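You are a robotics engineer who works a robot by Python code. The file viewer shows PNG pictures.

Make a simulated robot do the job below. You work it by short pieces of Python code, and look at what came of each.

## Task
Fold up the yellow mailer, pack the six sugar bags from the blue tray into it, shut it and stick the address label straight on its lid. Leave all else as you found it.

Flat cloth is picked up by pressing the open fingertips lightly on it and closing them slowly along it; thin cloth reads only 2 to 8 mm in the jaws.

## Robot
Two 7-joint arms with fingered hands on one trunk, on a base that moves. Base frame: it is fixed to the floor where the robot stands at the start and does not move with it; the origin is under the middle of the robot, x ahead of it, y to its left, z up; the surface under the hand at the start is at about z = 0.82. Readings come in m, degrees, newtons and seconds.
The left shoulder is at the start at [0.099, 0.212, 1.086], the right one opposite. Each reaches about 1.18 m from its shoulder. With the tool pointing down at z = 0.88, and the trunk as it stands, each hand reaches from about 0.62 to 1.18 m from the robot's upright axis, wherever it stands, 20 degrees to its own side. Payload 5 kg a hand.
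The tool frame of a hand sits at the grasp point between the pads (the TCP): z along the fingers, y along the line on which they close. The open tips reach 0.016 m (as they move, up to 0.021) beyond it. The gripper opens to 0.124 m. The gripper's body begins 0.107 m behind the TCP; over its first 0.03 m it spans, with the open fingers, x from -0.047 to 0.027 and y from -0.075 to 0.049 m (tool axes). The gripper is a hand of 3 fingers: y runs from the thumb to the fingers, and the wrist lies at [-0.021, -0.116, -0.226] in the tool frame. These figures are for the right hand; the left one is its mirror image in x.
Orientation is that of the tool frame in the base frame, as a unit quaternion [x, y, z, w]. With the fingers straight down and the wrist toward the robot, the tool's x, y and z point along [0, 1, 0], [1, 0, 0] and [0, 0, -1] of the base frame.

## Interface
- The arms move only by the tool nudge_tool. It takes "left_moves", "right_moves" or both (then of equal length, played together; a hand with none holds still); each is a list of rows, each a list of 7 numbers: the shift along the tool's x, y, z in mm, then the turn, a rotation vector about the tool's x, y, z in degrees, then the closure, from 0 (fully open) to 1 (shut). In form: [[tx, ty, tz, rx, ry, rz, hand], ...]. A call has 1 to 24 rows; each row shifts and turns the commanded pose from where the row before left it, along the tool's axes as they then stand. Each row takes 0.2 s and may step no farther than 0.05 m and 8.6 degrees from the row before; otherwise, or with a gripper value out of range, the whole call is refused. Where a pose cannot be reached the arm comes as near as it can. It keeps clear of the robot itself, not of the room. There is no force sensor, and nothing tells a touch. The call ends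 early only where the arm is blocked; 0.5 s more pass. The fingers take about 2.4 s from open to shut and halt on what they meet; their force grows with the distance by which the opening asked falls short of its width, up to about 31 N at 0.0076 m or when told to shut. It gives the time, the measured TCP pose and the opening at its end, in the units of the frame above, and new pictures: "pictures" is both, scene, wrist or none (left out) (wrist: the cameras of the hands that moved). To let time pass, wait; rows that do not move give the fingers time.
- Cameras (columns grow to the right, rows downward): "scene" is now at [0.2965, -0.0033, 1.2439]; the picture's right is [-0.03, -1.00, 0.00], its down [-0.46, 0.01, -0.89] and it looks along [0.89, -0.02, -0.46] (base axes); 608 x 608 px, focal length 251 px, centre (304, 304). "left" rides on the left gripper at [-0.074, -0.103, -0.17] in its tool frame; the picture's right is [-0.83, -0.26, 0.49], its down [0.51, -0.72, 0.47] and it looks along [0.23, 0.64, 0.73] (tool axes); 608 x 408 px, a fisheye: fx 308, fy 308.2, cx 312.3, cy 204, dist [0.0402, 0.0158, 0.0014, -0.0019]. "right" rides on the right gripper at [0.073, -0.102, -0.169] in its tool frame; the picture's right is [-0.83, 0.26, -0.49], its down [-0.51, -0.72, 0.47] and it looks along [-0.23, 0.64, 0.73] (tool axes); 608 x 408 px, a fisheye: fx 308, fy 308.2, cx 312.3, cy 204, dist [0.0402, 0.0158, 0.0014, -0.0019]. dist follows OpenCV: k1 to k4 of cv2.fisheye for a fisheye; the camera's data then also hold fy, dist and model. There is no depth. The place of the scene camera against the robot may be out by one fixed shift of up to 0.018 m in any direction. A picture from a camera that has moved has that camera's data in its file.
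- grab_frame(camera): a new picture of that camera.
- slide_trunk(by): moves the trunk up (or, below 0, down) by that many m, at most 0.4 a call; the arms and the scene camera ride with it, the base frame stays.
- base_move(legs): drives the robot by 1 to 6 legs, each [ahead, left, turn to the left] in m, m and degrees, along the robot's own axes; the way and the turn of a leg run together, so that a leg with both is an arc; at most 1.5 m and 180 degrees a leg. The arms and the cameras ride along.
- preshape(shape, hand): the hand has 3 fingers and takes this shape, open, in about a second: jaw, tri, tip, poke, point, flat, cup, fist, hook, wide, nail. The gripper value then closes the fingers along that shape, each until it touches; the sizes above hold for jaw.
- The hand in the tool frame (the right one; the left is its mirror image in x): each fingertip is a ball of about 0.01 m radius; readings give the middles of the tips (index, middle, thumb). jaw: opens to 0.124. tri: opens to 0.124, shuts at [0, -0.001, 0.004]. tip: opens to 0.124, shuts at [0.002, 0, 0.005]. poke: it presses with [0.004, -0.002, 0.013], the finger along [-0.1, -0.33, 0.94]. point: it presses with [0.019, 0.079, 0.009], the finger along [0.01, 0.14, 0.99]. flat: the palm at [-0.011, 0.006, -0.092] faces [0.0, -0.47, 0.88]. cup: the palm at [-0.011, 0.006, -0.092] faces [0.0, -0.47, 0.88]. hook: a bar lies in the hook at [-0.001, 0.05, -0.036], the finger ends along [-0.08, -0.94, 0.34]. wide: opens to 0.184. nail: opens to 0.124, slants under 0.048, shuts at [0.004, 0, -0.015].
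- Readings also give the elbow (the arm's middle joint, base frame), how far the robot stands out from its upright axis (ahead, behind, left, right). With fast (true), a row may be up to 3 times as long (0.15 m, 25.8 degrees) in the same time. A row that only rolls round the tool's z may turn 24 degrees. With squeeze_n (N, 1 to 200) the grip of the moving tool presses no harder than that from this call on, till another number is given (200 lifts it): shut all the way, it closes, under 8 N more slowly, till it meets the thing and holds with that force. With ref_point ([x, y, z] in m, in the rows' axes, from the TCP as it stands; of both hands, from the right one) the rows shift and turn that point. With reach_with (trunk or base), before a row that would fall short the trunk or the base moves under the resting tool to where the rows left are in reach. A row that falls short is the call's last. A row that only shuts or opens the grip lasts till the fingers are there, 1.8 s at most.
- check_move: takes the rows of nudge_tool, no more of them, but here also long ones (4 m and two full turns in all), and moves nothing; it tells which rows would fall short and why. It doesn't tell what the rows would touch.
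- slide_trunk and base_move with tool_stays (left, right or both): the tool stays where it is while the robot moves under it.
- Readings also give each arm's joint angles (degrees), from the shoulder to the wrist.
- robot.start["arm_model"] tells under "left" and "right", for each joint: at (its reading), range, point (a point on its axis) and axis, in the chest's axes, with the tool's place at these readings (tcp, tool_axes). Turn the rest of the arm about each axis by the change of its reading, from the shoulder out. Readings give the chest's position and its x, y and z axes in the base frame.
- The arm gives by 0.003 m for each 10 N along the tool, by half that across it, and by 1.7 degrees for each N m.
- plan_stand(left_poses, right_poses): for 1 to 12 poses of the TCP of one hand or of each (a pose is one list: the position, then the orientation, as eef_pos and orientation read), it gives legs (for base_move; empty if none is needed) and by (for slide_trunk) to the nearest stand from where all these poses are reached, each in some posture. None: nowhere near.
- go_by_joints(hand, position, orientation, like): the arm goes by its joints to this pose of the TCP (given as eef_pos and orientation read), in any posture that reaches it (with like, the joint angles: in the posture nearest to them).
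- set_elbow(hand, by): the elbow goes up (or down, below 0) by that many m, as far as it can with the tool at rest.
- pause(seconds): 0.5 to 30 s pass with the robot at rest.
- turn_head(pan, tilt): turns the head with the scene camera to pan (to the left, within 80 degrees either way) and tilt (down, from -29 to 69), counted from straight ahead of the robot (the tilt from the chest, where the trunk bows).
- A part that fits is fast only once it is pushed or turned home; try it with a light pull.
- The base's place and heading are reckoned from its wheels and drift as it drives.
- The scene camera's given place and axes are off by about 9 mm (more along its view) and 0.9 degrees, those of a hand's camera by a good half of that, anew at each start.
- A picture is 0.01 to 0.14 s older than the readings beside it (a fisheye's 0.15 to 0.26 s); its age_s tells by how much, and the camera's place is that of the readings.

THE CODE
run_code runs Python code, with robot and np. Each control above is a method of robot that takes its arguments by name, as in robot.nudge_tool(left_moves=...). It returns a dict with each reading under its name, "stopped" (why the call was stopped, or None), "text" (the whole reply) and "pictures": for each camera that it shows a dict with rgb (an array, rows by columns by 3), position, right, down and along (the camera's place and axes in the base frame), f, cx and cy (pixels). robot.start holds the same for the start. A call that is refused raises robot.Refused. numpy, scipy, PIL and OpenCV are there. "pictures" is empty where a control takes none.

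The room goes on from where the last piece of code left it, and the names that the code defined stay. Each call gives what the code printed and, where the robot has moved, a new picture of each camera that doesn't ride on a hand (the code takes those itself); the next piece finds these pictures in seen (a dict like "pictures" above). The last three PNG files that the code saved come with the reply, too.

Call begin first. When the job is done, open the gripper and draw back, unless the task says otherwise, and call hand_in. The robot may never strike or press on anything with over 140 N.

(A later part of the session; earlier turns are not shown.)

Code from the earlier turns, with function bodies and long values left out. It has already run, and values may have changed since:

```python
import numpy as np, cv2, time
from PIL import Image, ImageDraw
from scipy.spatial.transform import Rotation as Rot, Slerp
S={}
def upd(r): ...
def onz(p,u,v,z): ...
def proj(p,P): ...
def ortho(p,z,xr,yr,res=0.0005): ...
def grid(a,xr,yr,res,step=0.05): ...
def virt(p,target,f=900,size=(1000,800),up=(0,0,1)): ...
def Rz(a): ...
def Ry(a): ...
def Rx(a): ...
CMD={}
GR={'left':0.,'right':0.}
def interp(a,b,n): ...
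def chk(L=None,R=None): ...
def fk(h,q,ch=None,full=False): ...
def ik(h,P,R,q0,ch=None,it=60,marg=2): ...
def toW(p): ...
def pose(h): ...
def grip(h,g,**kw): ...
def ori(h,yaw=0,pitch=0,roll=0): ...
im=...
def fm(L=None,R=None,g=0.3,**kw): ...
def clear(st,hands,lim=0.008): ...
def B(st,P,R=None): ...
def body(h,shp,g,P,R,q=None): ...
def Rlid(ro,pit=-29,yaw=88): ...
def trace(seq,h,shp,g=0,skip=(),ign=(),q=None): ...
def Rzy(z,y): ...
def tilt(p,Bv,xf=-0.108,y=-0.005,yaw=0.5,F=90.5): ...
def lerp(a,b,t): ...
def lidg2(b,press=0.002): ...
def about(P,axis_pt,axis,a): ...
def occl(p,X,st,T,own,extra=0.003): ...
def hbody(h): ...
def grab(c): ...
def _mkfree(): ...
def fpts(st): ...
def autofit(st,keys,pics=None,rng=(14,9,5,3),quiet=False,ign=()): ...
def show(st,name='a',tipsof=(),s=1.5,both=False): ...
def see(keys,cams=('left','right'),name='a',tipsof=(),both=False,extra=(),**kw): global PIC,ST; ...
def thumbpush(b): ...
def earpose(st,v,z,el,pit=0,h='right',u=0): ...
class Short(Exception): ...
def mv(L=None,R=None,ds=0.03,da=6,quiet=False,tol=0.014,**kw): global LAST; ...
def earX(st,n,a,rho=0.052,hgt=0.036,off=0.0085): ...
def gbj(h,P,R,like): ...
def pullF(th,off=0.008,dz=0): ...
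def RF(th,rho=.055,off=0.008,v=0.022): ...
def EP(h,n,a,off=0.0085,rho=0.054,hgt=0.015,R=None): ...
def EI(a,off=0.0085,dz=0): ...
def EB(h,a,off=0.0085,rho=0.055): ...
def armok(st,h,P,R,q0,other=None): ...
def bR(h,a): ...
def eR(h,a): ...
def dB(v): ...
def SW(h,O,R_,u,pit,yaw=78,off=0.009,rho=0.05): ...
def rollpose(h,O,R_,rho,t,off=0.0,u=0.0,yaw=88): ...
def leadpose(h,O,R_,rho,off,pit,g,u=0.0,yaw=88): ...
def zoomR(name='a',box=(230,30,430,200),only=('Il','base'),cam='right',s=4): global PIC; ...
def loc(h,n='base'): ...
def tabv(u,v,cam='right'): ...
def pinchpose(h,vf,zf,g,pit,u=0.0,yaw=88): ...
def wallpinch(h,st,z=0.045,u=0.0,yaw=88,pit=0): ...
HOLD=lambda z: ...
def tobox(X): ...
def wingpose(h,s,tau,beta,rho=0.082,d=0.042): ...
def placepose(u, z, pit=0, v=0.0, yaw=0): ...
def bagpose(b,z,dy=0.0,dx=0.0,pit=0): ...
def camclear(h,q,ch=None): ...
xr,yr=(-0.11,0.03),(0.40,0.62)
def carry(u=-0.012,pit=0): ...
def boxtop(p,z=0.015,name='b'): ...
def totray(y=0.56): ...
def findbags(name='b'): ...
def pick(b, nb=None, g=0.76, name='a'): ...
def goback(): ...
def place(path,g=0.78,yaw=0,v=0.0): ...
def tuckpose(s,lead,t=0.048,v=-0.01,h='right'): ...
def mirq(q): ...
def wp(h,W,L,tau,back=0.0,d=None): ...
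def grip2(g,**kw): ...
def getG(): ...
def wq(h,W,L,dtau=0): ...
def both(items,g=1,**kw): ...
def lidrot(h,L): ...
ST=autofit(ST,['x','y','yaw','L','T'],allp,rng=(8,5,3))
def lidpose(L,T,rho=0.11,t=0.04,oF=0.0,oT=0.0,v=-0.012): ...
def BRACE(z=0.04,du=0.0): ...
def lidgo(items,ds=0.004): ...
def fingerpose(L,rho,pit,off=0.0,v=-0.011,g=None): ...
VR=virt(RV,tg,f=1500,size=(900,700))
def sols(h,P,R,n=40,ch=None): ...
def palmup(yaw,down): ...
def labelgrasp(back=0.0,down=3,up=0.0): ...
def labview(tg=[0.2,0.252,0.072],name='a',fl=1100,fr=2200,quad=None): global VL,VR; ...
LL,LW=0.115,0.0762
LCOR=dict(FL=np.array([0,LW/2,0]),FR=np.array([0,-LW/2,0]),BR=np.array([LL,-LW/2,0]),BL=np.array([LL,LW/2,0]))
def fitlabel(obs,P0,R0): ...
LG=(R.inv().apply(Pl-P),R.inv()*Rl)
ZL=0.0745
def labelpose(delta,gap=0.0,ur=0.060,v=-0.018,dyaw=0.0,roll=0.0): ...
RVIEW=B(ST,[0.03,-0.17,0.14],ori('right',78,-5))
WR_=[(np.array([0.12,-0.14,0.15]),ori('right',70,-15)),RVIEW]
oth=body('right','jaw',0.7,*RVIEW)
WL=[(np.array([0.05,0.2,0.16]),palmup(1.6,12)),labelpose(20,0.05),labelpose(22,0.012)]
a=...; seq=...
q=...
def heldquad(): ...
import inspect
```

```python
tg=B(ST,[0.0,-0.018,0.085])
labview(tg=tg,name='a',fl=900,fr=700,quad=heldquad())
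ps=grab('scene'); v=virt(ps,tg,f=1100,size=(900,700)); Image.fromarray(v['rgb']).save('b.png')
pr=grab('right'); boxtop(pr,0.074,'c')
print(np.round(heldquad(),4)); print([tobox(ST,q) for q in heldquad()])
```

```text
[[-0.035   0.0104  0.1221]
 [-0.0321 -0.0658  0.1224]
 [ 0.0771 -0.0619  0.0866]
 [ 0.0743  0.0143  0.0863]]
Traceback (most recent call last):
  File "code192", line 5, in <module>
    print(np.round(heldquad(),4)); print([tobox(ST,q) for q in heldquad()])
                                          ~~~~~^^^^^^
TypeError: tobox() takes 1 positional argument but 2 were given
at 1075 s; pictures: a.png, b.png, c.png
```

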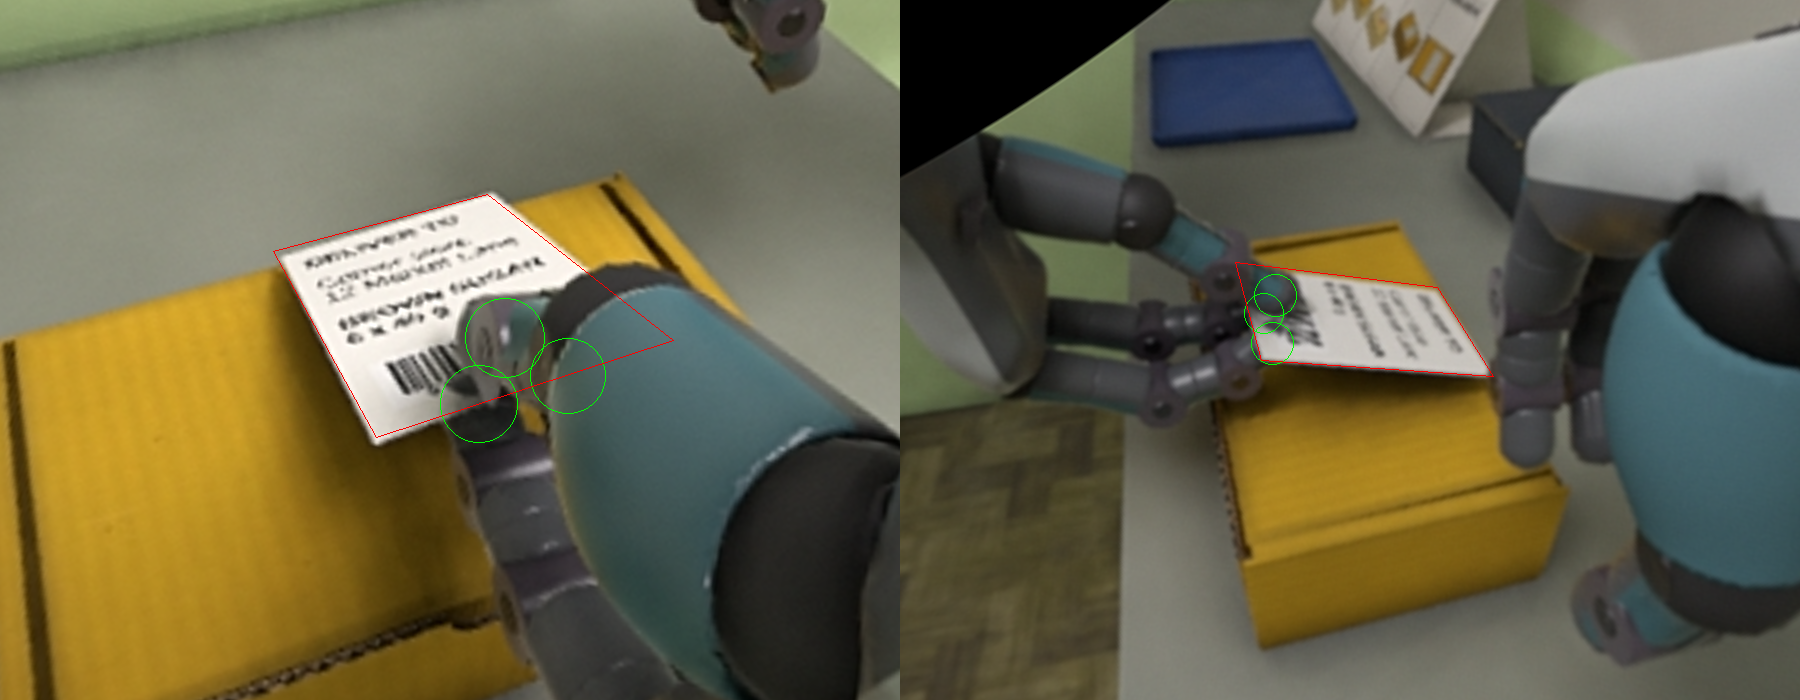

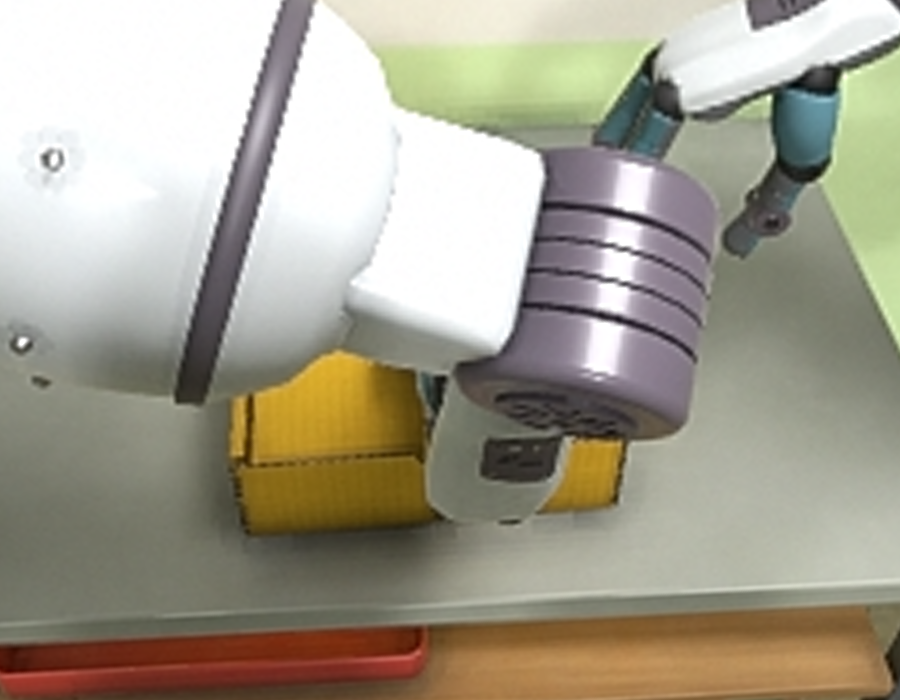

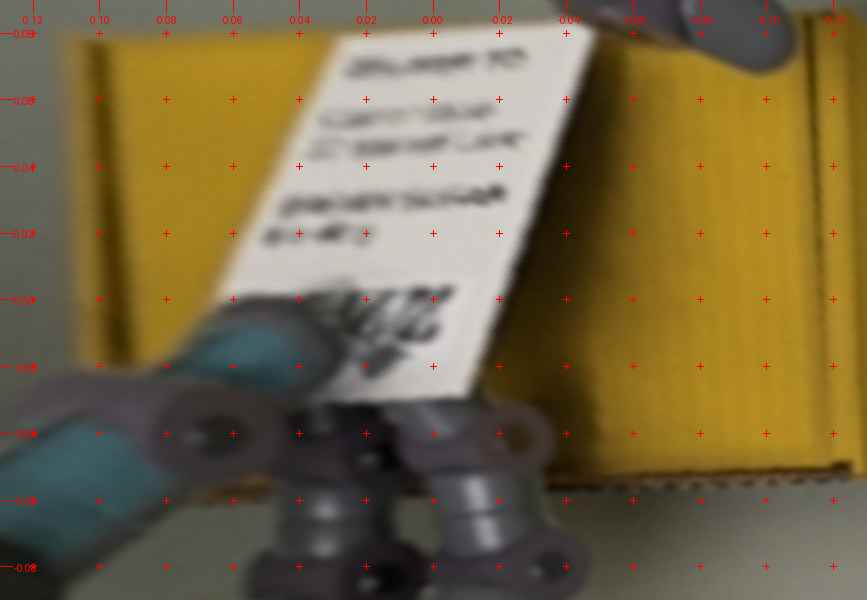

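```python
P,R=labelpose(18,0.003)
print(clear(ST,{'left':('jaw',1,P,R)},0.012))
r=mv(L=[(P,R,1)],ds=0.004)
print(pose('left')[0],P)
tg=B(ST,[0.03,-0.018,0.08])
labview(tg=tg,name='a',fl=1300,fr=1300,quad=heldquad())
print(np.round(heldquad(),4))
```

```text
['l.m2-F 11']
left [-0.0279 -0.0256  0.1132] err [-0.6 -0.   2.7] [-0.2  0.2 -0.1] w 0.0 q [125, 23, -111, 119, 55, -79, -73]
[-0.0279 -0.0256  0.1132] [-0.0273 -0.0255  0.1105]
[[-0.0365  0.0108  0.1156]
 [-0.0335 -0.0653  0.1159]
 [ 0.0756 -0.0612  0.0799]
 [ 0.0727  0.0149  0.0796]]
at 1076 s; pictures: scene, a.png
```

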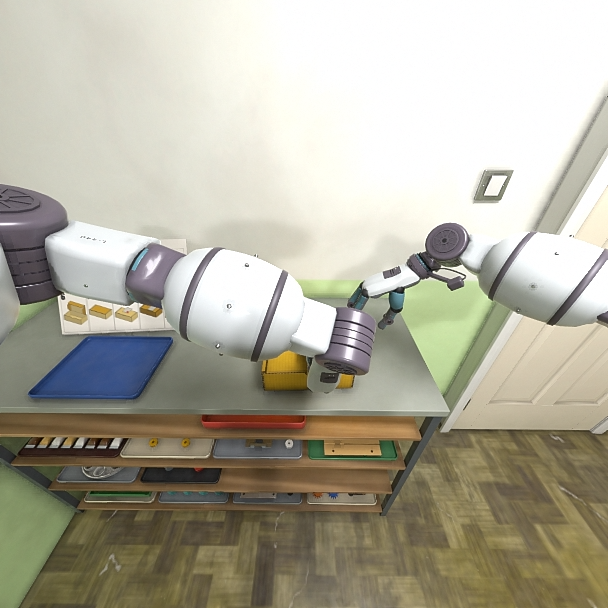

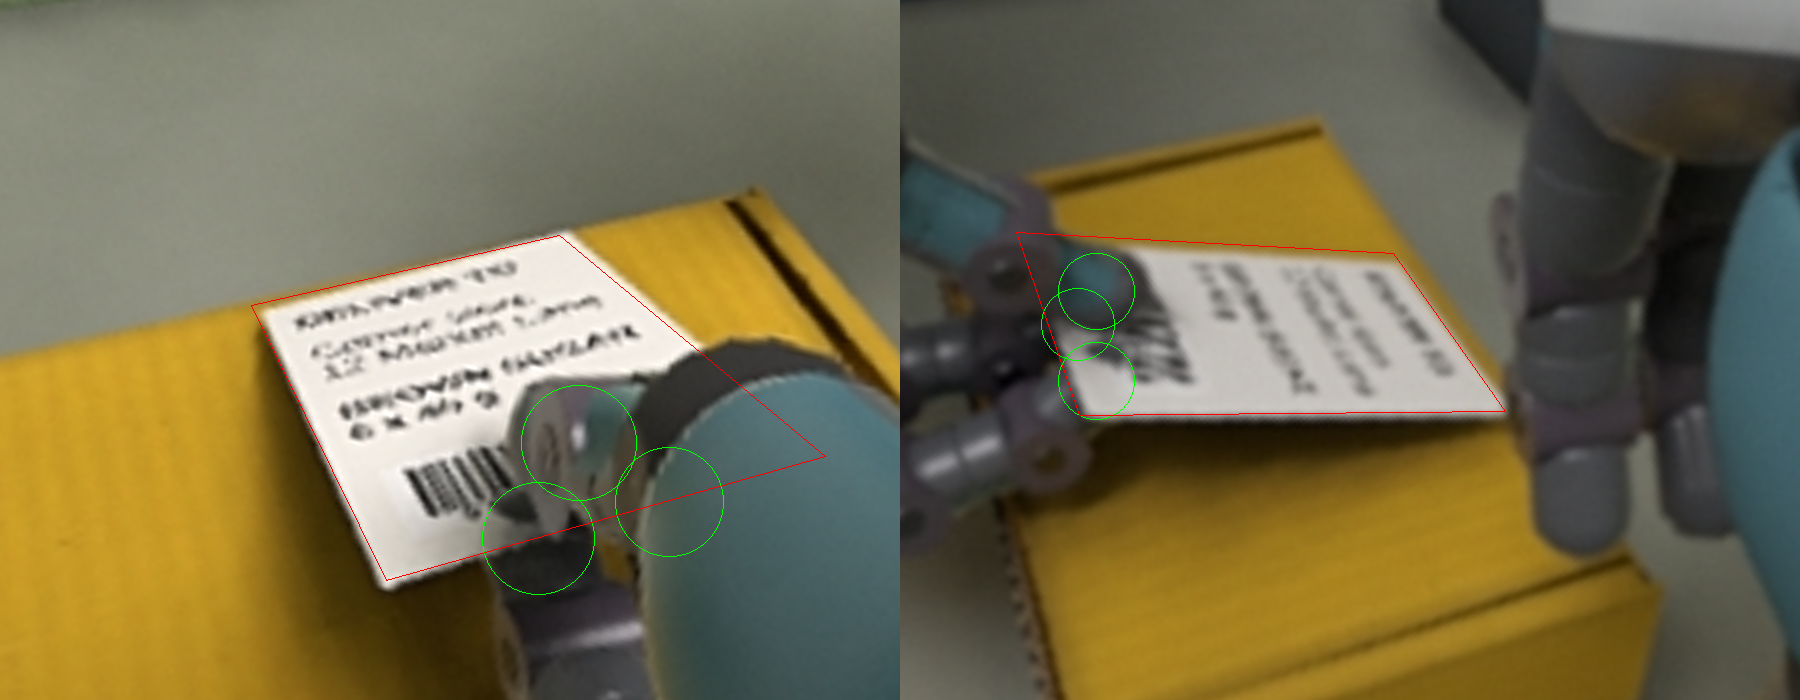

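```python
r=upd(robot.pause(seconds=0.6)); print(r['text'])
print(pose('left')[0],CMD['left'][0])
pr=grab('right'); pl=grab('left')
tg=B(ST,[-0.07,-0.018,0.08])
v1=virt(pr,tg,f=1000,size=(900,700)); v2=virt(pl,tg,f=600,size=(900,700))
Image.fromarray(np.hstack([v1['rgb'],v2['rgb']])).save('a.png')
Image.fromarray(np.hstack([pl['rgb'],pr['rgb']])).resize((1824,612)).save('b.png')
print(camclear('left',np.array(r['left']['joints']) if 'left' in r and isinstance(r['left'],dict) and 'joints' in r['left'] else [125,23,-111,119,55,-79,-73]))
```

```text
clock: 1077.0
left_eef_pos: [0.7807, -0.0709, 0.9357]
left_orientation: [0.637, -0.531, 0.348, -0.437]
left_width: 0.0
left_shape: jaw
left_fingertips: [[-0.0076, 0.0085, 0.0048], [0.0164, 0.0076, 0.0038], [0.0005, -0.0079, 0.0035]]
left_joint angles: [124.6, 22.9, -111.2, 119.3, 55.3, -79.1, -73.0]
left_elbow: [0.5738, 0.2874, 1.2714]
right_eef_pos: [0.8819, -0.2068, 0.9637]
right_orientation: [0.006, 0.999, 0.044, 0.001]
right_width: 0.0375
right_shape: jaw
right_fingertips: [[0.0086, 0.0289, 0.0051], [-0.0152, 0.0292, 0.0056], [0.0006, -0.0301, 0.0037]]
right_joint angles: [105.8, 50.2, -78.9, 90.8, 112.6, -61.6, -48.9]
right_elbow: [0.5776, -0.645, 1.1676]
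trunk travel left (down, up): [-0.426, 0.137]
robot x, y, heading: [0.1049, -0.1524, 8.0]
stands out: [0.826, 0.261, 0.449, 0.643]
chest position: [0.1582, -0.1414, 1.2402]
chest axes: [[0.876, 0.1223, -0.4665], [-0.1383, 0.9904, 0.0], [0.462, 0.0645, 0.8845]]
head pan, tilt: [0.1, 34.9]
[-0.0279 -0.0257  0.1132] [-0.0273 -0.0255  0.1105]
(np.float64(0.08312443597488968), np.float64(0.07365757621515716))
at 1077 s; pictures: scene, a.png, b.png
```

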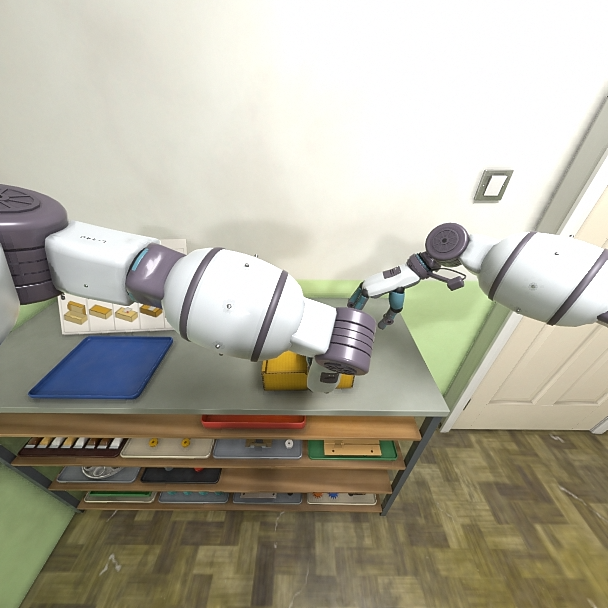

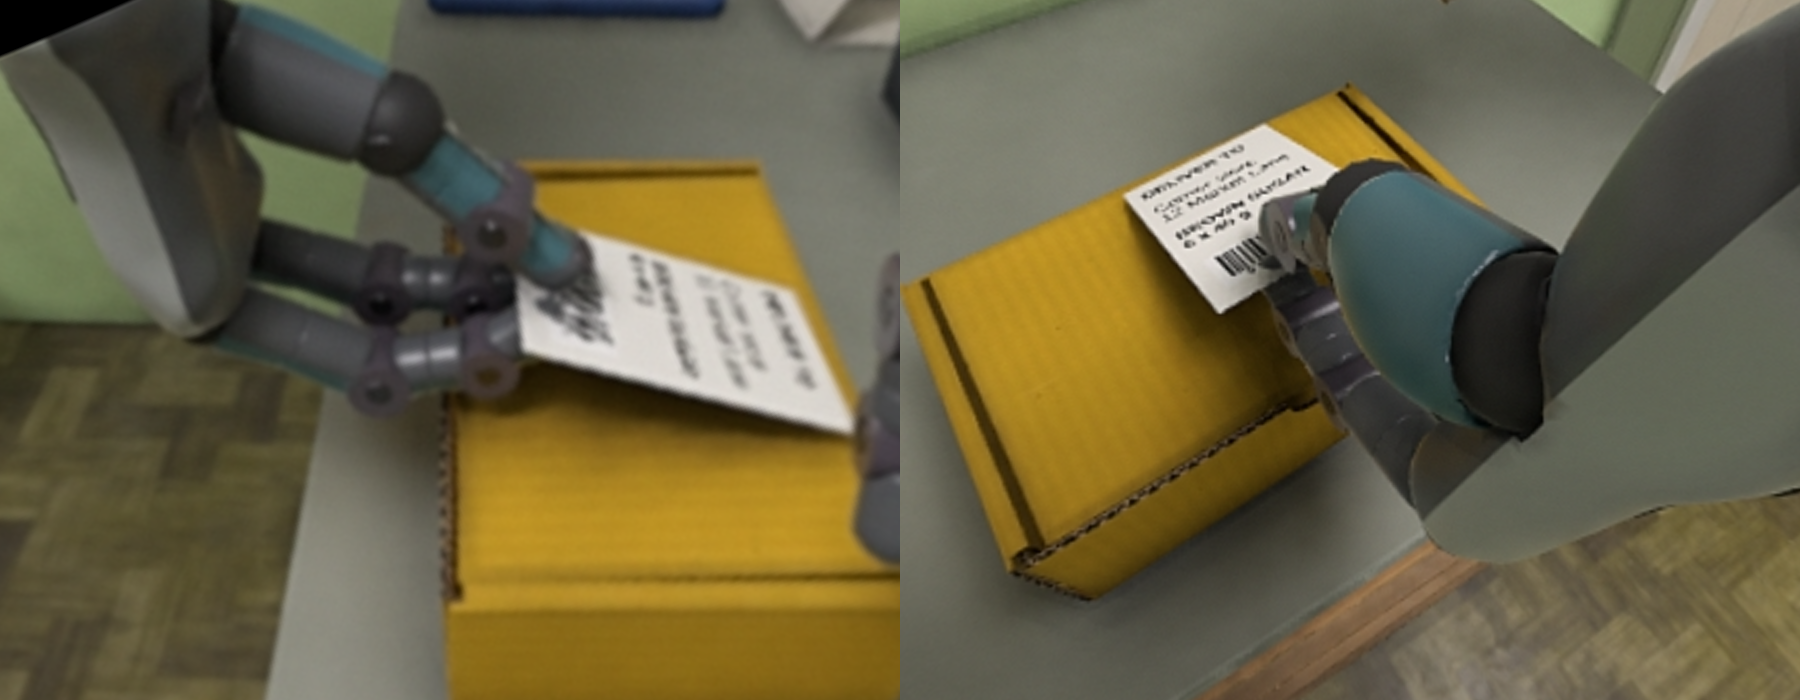

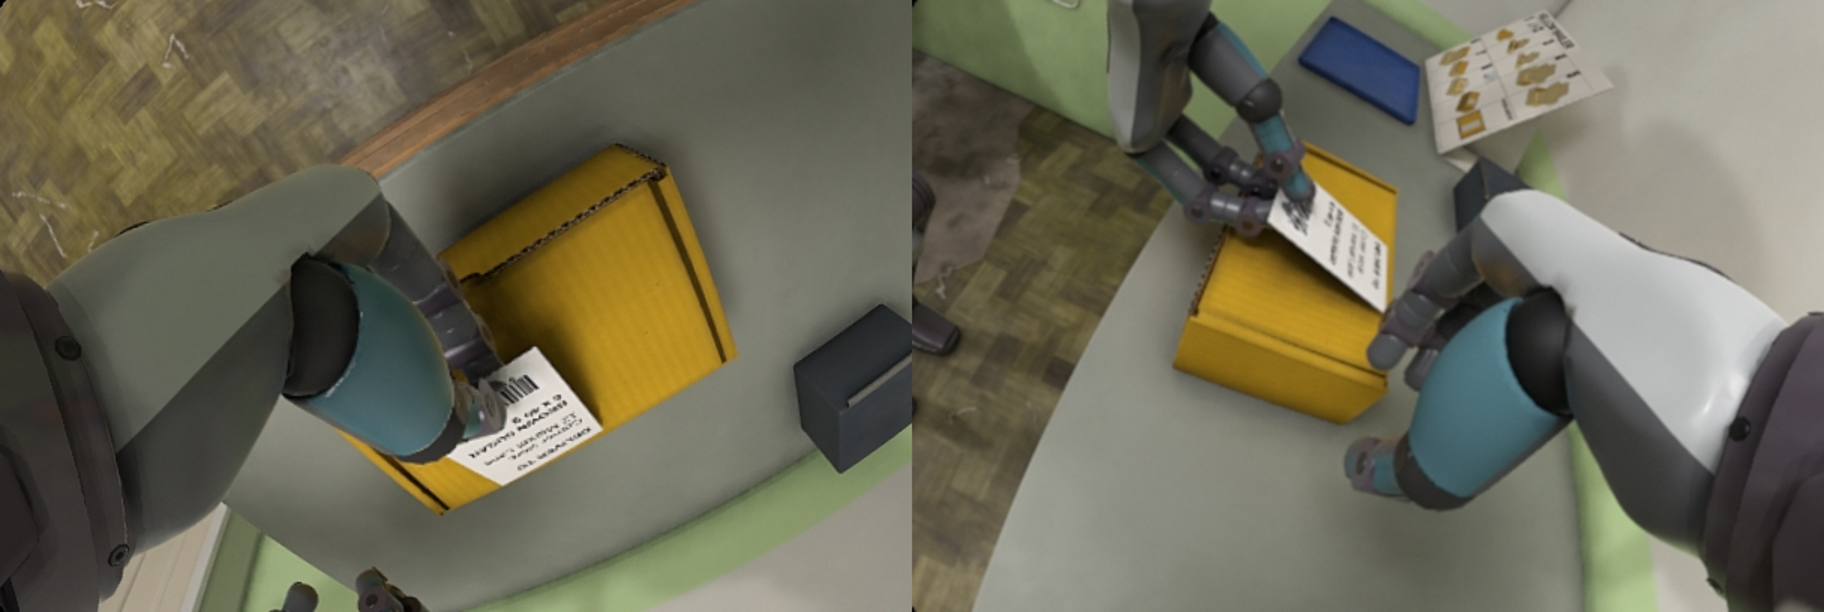

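```python
am=robot.start['arm_model']['left']
print(am.keys() if hasattr(am,'keys') else type(am))
try:
    print([j['range'] for j in am['joints']])
except Exception as e: print(am)
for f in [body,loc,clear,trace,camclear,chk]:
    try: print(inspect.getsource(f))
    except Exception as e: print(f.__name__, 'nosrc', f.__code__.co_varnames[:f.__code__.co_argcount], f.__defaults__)
print(robot.check_move(left_moves=[[0,0,0,0,0,0,1],[0,3,1,0,0,0,1]])['text'])
```

```text
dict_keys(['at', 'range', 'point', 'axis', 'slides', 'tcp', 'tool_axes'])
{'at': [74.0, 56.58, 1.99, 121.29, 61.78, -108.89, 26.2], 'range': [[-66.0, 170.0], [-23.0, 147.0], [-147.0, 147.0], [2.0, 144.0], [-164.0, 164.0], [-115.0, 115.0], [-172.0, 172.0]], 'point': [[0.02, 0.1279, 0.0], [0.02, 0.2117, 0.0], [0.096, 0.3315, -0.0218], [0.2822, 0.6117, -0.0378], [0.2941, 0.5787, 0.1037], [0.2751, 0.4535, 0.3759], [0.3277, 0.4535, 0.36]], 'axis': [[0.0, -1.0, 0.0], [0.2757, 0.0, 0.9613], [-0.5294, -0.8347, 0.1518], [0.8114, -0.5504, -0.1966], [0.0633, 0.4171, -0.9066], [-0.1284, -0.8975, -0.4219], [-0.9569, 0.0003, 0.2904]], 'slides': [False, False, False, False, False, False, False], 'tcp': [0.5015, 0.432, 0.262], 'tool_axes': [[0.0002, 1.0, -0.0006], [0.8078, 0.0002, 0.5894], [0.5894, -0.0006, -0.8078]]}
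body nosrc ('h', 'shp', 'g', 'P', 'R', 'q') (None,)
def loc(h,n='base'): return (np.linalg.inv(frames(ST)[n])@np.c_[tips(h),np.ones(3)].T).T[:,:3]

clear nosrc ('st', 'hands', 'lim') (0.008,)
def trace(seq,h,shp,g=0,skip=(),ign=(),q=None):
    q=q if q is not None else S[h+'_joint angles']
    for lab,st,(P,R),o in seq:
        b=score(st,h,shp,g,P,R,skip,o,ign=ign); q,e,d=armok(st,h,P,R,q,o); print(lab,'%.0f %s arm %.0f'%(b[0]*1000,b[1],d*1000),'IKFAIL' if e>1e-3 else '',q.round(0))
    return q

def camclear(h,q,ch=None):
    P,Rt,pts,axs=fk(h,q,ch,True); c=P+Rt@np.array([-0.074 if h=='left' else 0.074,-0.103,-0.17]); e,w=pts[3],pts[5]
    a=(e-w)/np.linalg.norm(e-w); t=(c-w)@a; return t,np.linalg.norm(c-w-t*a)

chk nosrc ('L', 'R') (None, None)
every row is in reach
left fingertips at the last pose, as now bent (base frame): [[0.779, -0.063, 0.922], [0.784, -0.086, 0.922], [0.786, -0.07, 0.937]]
at 1077 s; pictures: scene
```

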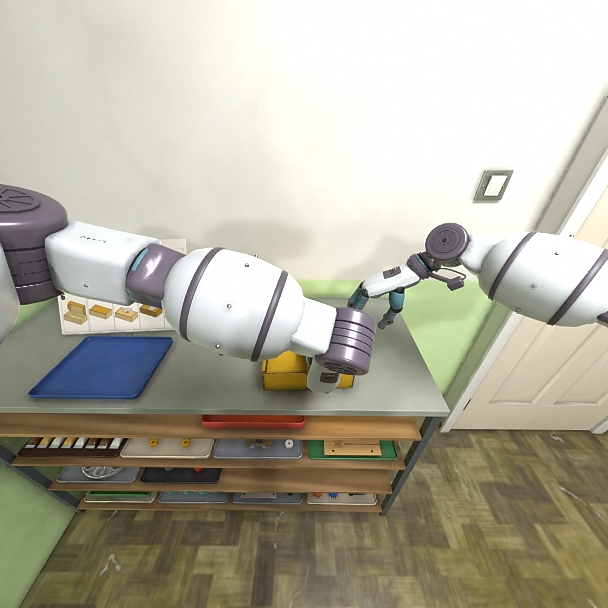

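```python
tg=B(ST,[0.02,-0.018,0.085])
labview(tg=tg,name='a',fl=1500,fr=1500,quad=heldquad())
P,R=pose('left'); b=body('left','jaw',1,P,R)
print(type(b)); print(b if not hasattr(b,'shape') else b.shape)
```

```text
<class 'tuple'>
(array([[-0.1336, -0.0189,  0.1173],
       [-0.1275, -0.0188,  0.1163],
       [-0.1214, -0.0186,  0.1154],
       [-0.1153, -0.0184,  0.1144],
       [-0.1092, -0.0183,  0.1134],
       [-0.1031, -0.0181,  0.1125],
       [-0.097 , -0.018 ,  0.1115],
       [-0.091 , -0.0178,  0.1106],
       [-0.0849, -0.0176,  0.1096],
       [-0.0788, -0.0175,  0.1086],
       [-0.0727, -0.0173,  0.1077],
       [-0.0727, -0.0173,  0.1077],
       [-0.0664, -0.0173,  0.1073],
       [-0.0601, -0.0172,  0.1069],
       [-0.0538, -0.0171,  0.1065],
       [-0.0475, -0.0171,  0.1061],
       [-0.0411, -0.017 ,  0.1057],
       [-0.0411, -0.017 ,  0.1057],
       [-0.0339, -0.0172,  0.1049],
       [-0.0266, -0.0174,  0.1041],
       [-0.1351, -0.045 ,  0.1156],
       [-0.1294, -0.0448,  0.1132],
       [-0.1237, -0.0446,  0.1108],
       [-0.118 , -0.0445,  0.1084],
       [-0.1123, -0.0443,  0.1059],
       [-0.1066, -0.0441,  0.1035],
       [-0.1009, -0.0439,  0.1011],
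       [-0.0952, -0.0437,  0.0987],
       [-0.0895, -0.0436,  0.0962],
       [-0.0838, -0.0434,  0.0938],
       [-0.0781, -0.0432,  0.0914],
       [-0.0781, -0.0432,  0.0914],
       [-0.0714, -0.043 ,  0.093 ],
       [-0.0647, -0.0428,  0.0946],
       [-0.058 , -0.0425,  0.0962],
       [-0.0513, -0.0423,  0.0978],
       [-0.0446, -0.0421,  0.0994],
       [-0.0446, -0.0421,  0.0994],
       [-0.0383, -0.0415,  0.1008],
       [-0.032 , -0.0409,  0.1022],
       [-0.0257, -0.0404,  0.1036],
       [-0.1267, -0.0313,  0.1965],
       [-0.1209, -0.031 ,  0.1939],
       [-0.115 , -0.0307,  0.1913],
       [-0.1092, -0.0305,  0.1887],
       [-0.1033, -0.0302,  0.1861],
       [-0.0975, -0.0299,  0.1835],
       [-0.0916, -0.0296,  0.1809],
       [-0.0858, -0.0293,  0.1783],
       [-0.0799, -0.029 ,  0.1758],
       [-0.0741, -0.0287,  0.1732],
       [-0.0682, -0.0285,  0.1706],
       [-0.0682, -0.0285,  0.1706],
       [-0.064 , -0.0282,  0.1662],
       [-0.0598, -0.0279,  0.1619],
       [-0.0555, -0.0277,  0.1575],
       [-0.0513, -0.0274,  0.1532],
       [-0.047 , -0.0272,  0.1489],
       [-0.0428, -0.0269,  0.1445],
       [-0.0385, -0.0266,  0.1402],
       [-0.0385, -0.0266,  0.1402],
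       [-0.0341, -0.0264,  0.1351],
       [-0.0297, -0.0261,  0.1301],
       [-0.0253, -0.0258,  0.1251],
       [-0.0208, -0.0255,  0.12  ],
       [-0.1376, -0.0224,  0.1308],
       [-0.138 , -0.0231,  0.1367],
       [-0.1384, -0.0238,  0.1427],
       [-0.1389, -0.0245,  0.1486],
       [-0.1393, -0.0252,  0.1546],
       [-0.1397, -0.0259,  0.1605],
       [-0.1401, -0.0266,  0.1664],
       [-0.1405, -0.0274,  0.1724],
       [-0.1409, -0.0281,  0.1783],
       [-0.1413, -0.0288,  0.1843],
       [-0.1417, -0.0295,  0.1902],
       [-0.1421, -0.0302,  0.1962],
       [-0.1425, -0.0309,  0.2021],
       [-0.1429, -0.0316,  0.2081],
       [-0.1433, -0.0323,  0.214 ],
       [-0.1365, -0.0503,  0.1302],
       [-0.137 , -0.0507,  0.1366],
       [-0.1374, -0.051 ,  0.143 ],
       [-0.1379, -0.0513,  0.1494],
       [-0.1383, -0.0516,  0.1558],
       [-0.1388, -0.0519,  0.1623],
       [-0.1393, -0.0522,  0.1687],
       [-0.1397, -0.0525,  0.1751],
       [-0.1402, -0.0528,  0.1815],
       [-0.1406, -0.0531,  0.1879],
       [-0.1411, -0.0534,  0.1943],
       [-0.1416, -0.0537,  0.2007],
       [-0.142 , -0.054 ,  0.2071],
       [-0.1425, -0.0543,  0.2135],
       [-0.1489, -0.054 ,  0.2324],
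       [-0.152 , -0.0542,  0.2376],
       [-0.1551, -0.0544,  0.2428],
       [-0.1583, -0.0547,  0.248 ],
       [-0.1614, -0.0549,  0.2532],
       [-0.1645, -0.0551,  0.2584],
       [-0.1676, -0.0554,  0.2636],
       [-0.1708, -0.0556,  0.2688],
       [-0.1739, -0.0558,  0.274 ],
       [-0.177 , -0.056 ,  0.2792],
       [-0.1801, -0.0563,  0.2844],
       [-0.1833, -0.0565,  0.2896],
       [-0.1864, -0.0567,  0.2948],
       [-0.1895, -0.057 ,  0.3   ],
       [-0.1927, -0.0572,  0.3052],
       [-0.1909, -0.1022,  0.3042],
       [-0.1911, -0.096 ,  0.3043],
       [-0.1914, -0.0899,  0.3045],
       [-0.1916, -0.0837,  0.3046],
       [-0.1918, -0.0776,  0.3047],
       [-0.1921, -0.0714,  0.3049],
       [-0.1923, -0.0653,  0.305 ],
       [-0.1926, -0.0591,  0.3051],
       [-0.1928, -0.053 ,  0.3052],
       [-0.1931, -0.0468,  0.3054],
       [-0.1933, -0.0407,  0.3055],
       [-0.1936, -0.0345,  0.3056],
       [-0.1938, -0.0284,  0.3058],
       [-0.194 , -0.0222,  0.3059],
       [-0.1489,  0.0393,  0.2727],
       [-0.1518,  0.0403,  0.2782],
       [-0.1548,  0.0413,  0.2837],
       [-0.1577,  0.0424,  0.2893],
       [-0.1606,  0.0434,  0.2948],
       [-0.1489,  0.0393,  0.2727],
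       [-0.1487,  0.0341,  0.2696],
       [-0.1486,  0.029 ,  0.2664],
       [-0.1485,  0.0238,  0.2633],
       [-0.1483,  0.0186,  0.2601],
       [-0.1482,  0.0135,  0.257 ],
       [-0.1481,  0.0083,  0.2538],
       [-0.1479,  0.0031,  0.2507],
       [-0.1478, -0.002 ,  0.2475],
       [-0.1477, -0.0072,  0.2444],
       [-0.1475, -0.0124,  0.2412],
       [-0.1474, -0.0175,  0.2381],
       [-0.1473, -0.0227,  0.2349],
       [-0.1471, -0.0279,  0.2318],
       [-0.1783,  0.3604,  0.4508],
       [-0.1794,  0.3283,  0.4395],
       [-0.1804,  0.2961,  0.4283],
       [-0.1815,  0.264 ,  0.4171],
       [-0.1826,  0.2318,  0.4058],
       [-0.1837,  0.1997,  0.3946],
       [-0.1848,  0.1675,  0.3833],
       [-0.1858,  0.1354,  0.3721],
       [-0.1869,  0.1032,  0.3609],
       [-0.188 ,  0.0711,  0.3496],
       [-0.1891,  0.0389,  0.3384],
       [-0.1902,  0.0068,  0.3271],
       [-0.1912, -0.0254,  0.3159],
       [-0.1923, -0.0575,  0.3047],
       [-0.6326,  0.2124,  0.4084],
       [-0.5677,  0.2335,  0.4144],
       [-0.5028,  0.2547,  0.4205],
       [-0.4379,  0.2758,  0.4265],
       [-0.373 ,  0.297 ,  0.4326],
       [-0.3081,  0.3181,  0.4387],
       [-0.2432,  0.3393,  0.4447],
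       [-0.1783,  0.3604,  0.4508]]), array([0.0115, 0.0115, 0.0115, 0.0115, 0.0115, 0.0115, 0.0115, 0.0115, 0.0115, 0.0115, 0.0115, 0.0105, 0.0105, 0.0105, 0.0105, 0.0105, 0.0105,
       0.0095, 0.0095, 0.0095, 0.0115, 0.0115, 0.0115, 0.0115, 0.0115, 0.0115, 0.0115, 0.0115, 0.0115, 0.0115, 0.0115, 0.0105, 0.0105, 0.0105,
       0.0105, 0.0105, 0.0105, 0.0095, 0.0095, 0.0095, 0.0095, 0.017 , 0.017 , 0.017 , 0.017 , 0.017 , 0.017 , 0.017 , 0.017 , 0.017 , 0.017 ,
       0.017 , 0.012 , 0.012 , 0.012 , 0.012 , 0.012 , 0.012 , 0.012 , 0.012 , 0.0105, 0.0105, 0.0105, 0.0105, 0.0105, 0.018 , 0.018 , 0.018 ,
       0.018 , 0.018 , 0.018 , 0.018 , 0.018 , 0.018 , 0.018 , 0.018 , 0.018 , 0.018 , 0.018 , 0.018 , 0.018 , 0.018 , 0.018 , 0.018 , 0.018 ,
       0.018 , 0.018 , 0.018 , 0.018 , 0.018 , 0.018 , 0.018 , 0.018 , 0.018 , 0.03  , 0.03  , 0.03  , 0.03  , 0.03  , 0.03  , 0.03  , 0.03  ,
       0.03  , 0.03  , 0.03  , 0.03  , 0.03  , 0.03  , 0.03  , 0.04  , 0.04  , 0.04  , 0.04  , 0.04  , 0.04  , 0.04  , 0.04  , 0.04  , 0.04  ,
       0.04  , 0.04  , 0.04  , 0.04  , 0.017 , 0.017 , 0.017 , 0.017 , 0.017 , 0.007 , 0.007 , 0.007 , 0.007 , 0.007 , 0.007 , 0.007 , 0.007 ,
       0.007 , 0.007 , 0.007 , 0.007 , 0.007 , 0.007 , 0.05  , 0.05  , 0.05  , 0.05  , 0.05  , 0.05  , 0.075 , 0.075 , 0.075 , 0.075 , 0.05  ,
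       0.05  , 0.05  , 0.05  , 0.06  , 0.06  , 0.06  , 0.06  , 0.06  , 0.06  , 0.06  , 0.06  ]))
at 1077 s; pictures: a.png
```

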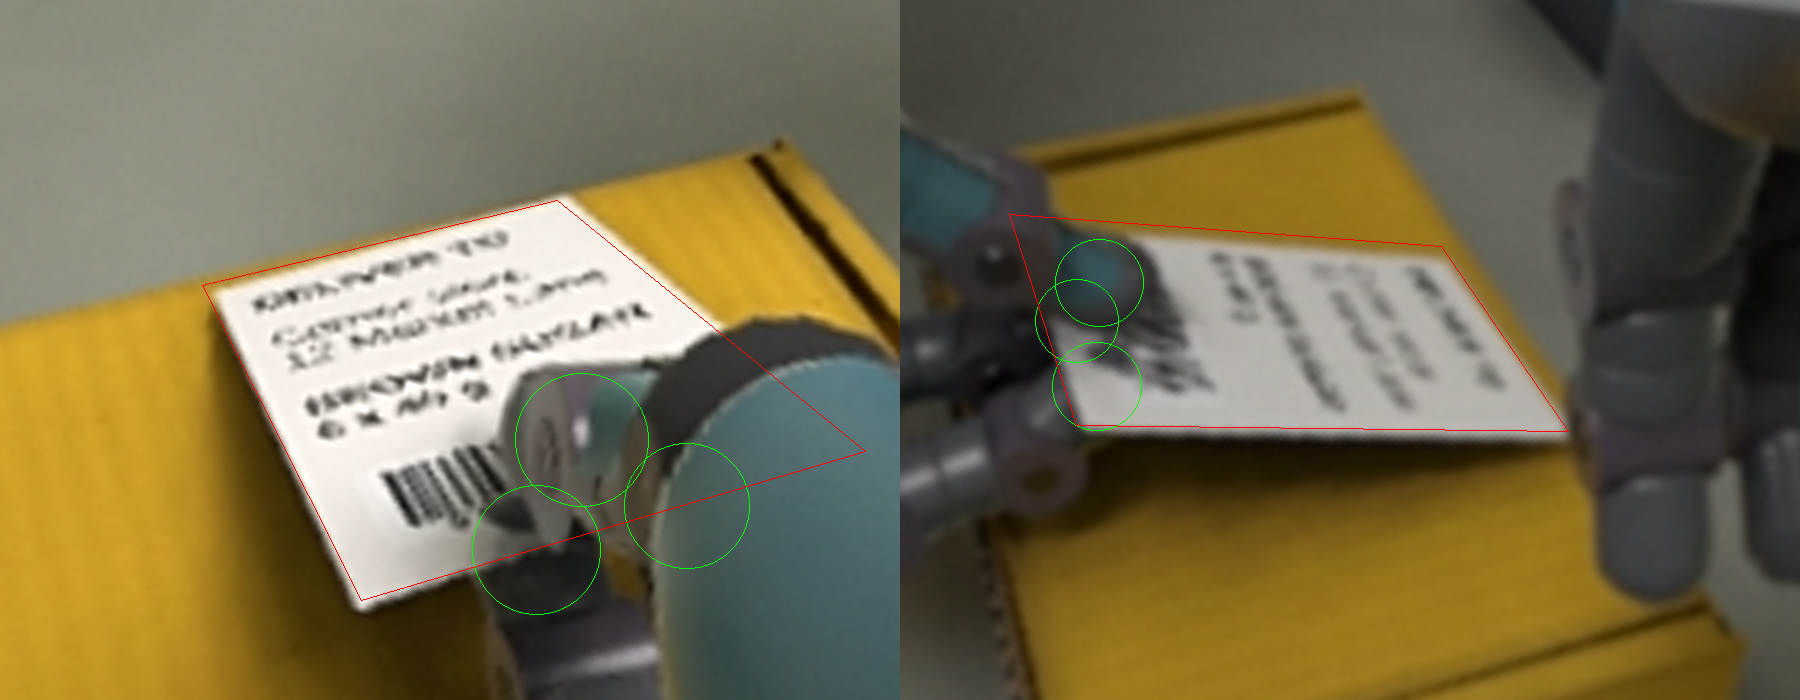

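```python
P,R=pose('left'); Pl,Rl=P+R.apply(LG[0]),R*LG[1]
print(Pl,Rl.as_euler('ZYX',degrees=True))
Pn,Rn=fitlabel([(VL,'BL',(213,292)),(VL,'BR',(568,192)),(VL,'FL',(361,611)),(VR,'BL',(541,257)),(VR,'BR',(672,440)),(VR,'FR',(180,430))],Pl,Rl)
print([ (Pn+Rn.apply(LCOR[k])).round(4) for k in LCOR])
a,b=onz(VL,(0,323),0.0745),onz(VL,(770,144),0.0745); print('lid rear',a,b,np.degrees(np.arctan2(a[1]-b[1],a[0]-b[0]))-90)
a,b=onz(VL,(213,292),0.078),onz(VL,(568,192),0.078); print('label rear',a,b,np.degrees(np.arctan2(a[1]-b[1],a[0]-b[0]))-90,np.linalg.norm(a-b))
pl=grab('left')
xr,yr=(-0.07,0.10),(-0.13,0.13)
im=grid(ortho(pl,0.0745,xr,yr,0.0002),xr,yr,0.0002,0.02); im.save('b.png')
```

```text
[-0.035  -0.0274  0.1158] [ 2.1657 18.2334 -0.2361]
label front mid [-0.0347 -0.0276  0.1141] yaw,pitch,roll [ 1.22 17.95 -2.46] res [ 0.1 -1.6 -2.1  5.1  2.9  0.8  5.4  1.6  1.2 -3.3 -2.4 -2.6]
[array([-0.036 ,  0.0104,  0.1125]), array([-0.0334, -0.0656,  0.1156]), array([ 0.076 , -0.0633,  0.0802]), array([0.0733, 0.0128, 0.0771])]
Traceback (most recent call last):
  File "code197", line 5, in <module>
    a,b=onz(VL,(0,323),0.0745),onz(VL,(770,144),0.0745); print('lid rear',a,b,np.degrees(np.arctan2(a[1]-b[1],a[0]-b[0]))-90)
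        ~~~^^^^^^^^^^^^^^^^^^^
TypeError: onz() missing 1 required positional argument: 'z'
at 1077 s; pictures: none, as the robot has not moved
```

```python
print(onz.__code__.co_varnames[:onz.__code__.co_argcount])
a,b=onz(VL,0,323,0.0745),onz(VL,770,144,0.0745); print('lid rear',a,b,np.degrees(np.arctan2(a[1]-b[1],a[0]-b[0]))-90)
a,b=onz(VL,213,292,0.078),onz(VL,568,192,0.078); print('label rear',a,b,np.degrees(np.arctan2(a[1]-b[1],a[0]-b[0]))-90,np.linalg.norm(a-b))
pl=grab('left')
xr,yr=(-0.07,0.10),(-0.13,0.13)
im=grid(ortho(pl,0.0745,xr,yr,0.0002),xr,yr,0.0002,0.02); im.save('b.png')
```

```text
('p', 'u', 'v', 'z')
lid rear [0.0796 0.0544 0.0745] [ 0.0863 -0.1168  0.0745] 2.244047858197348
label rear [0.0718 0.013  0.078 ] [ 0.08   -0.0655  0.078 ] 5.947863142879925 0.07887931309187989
at 1077 s; pictures: b.png
```

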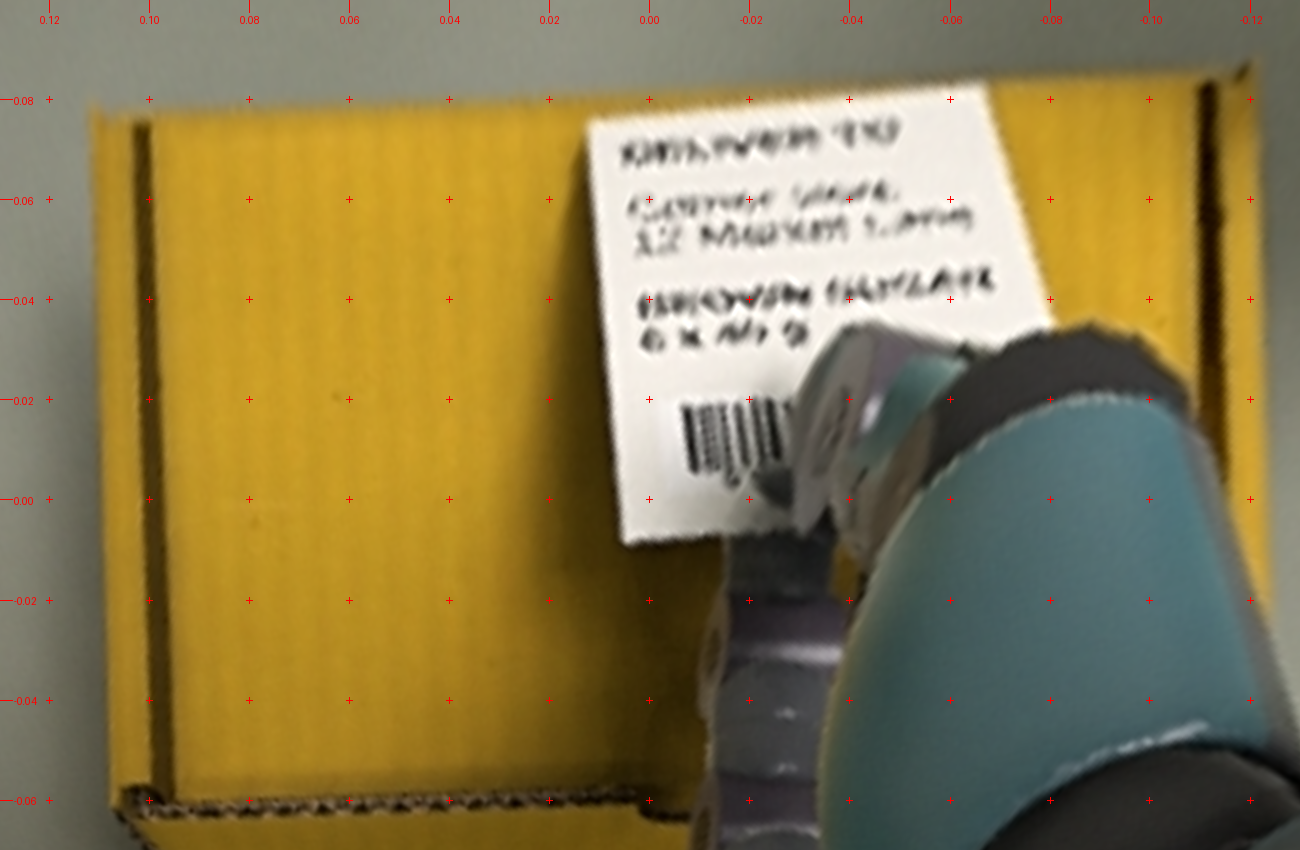

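```python
P,R=pose('left')
Rn2=Rot.from_euler('ZYX',[1.6,18.0,-2.8],degrees=True)
LG=(R.inv().apply(Pn-P), R.inv()*Rn2)
print(LG[0])
P1,R1=labelpose(18,0.0,ur=0.0595)
print(P,P1,CMD['left'][0], clear(ST,{'left':('jaw',1,P1,R1)},0.012), clear(ST,{'left':('jaw',0.92,P1,R1)},0.012))
r=mv(L=[(P1,R1,1)],ds=0.002,da=1)
upd(robot.pause(seconds=0.5))
tg=B(ST,[0.02,-0.018,0.085])
labview(tg=tg,name='a',fl=1500,fr=1500,quad=heldquad()); print(np.round(heldquad(),4), S['left_fingertips'])
pl=grab('left'); im=grid(ortho(pl,0.0745,xr,yr,0.0002),xr,yr,0.0002,0.02); im.save('b.png')
```

```text
[ 0.0016  0.0018 -0.0067]
[-0.0279 -0.0257  0.1132] [-0.0281 -0.0253  0.1093] [-0.0273 -0.0255  0.1105] ['l.m2-F 9', 'l.m2-L 11', 'l.m2-T 11'] ['l.m2-F 6', 'l.m2-L 7', 'l.m2-T 7']
left [-0.0283 -0.0255  0.1092] err [-0.2 -0.2 -0.1] [-0.2 -0.1 -0. ] w 0.0 q [125, 22, -112, 119, 56, -81, -74]
[[-0.0366  0.0106  0.11  ]
 [-0.0336 -0.0655  0.1102]
 [ 0.0757 -0.0613  0.0747]
 [ 0.0727  0.0149  0.0745]] [[-0.0076, 0.0085, 0.0048], [0.0164, 0.0076, 0.0038], [0.0005, -0.0079, 0.0035]]
at 1078 s; pictures: scene, a.png, b.png
```

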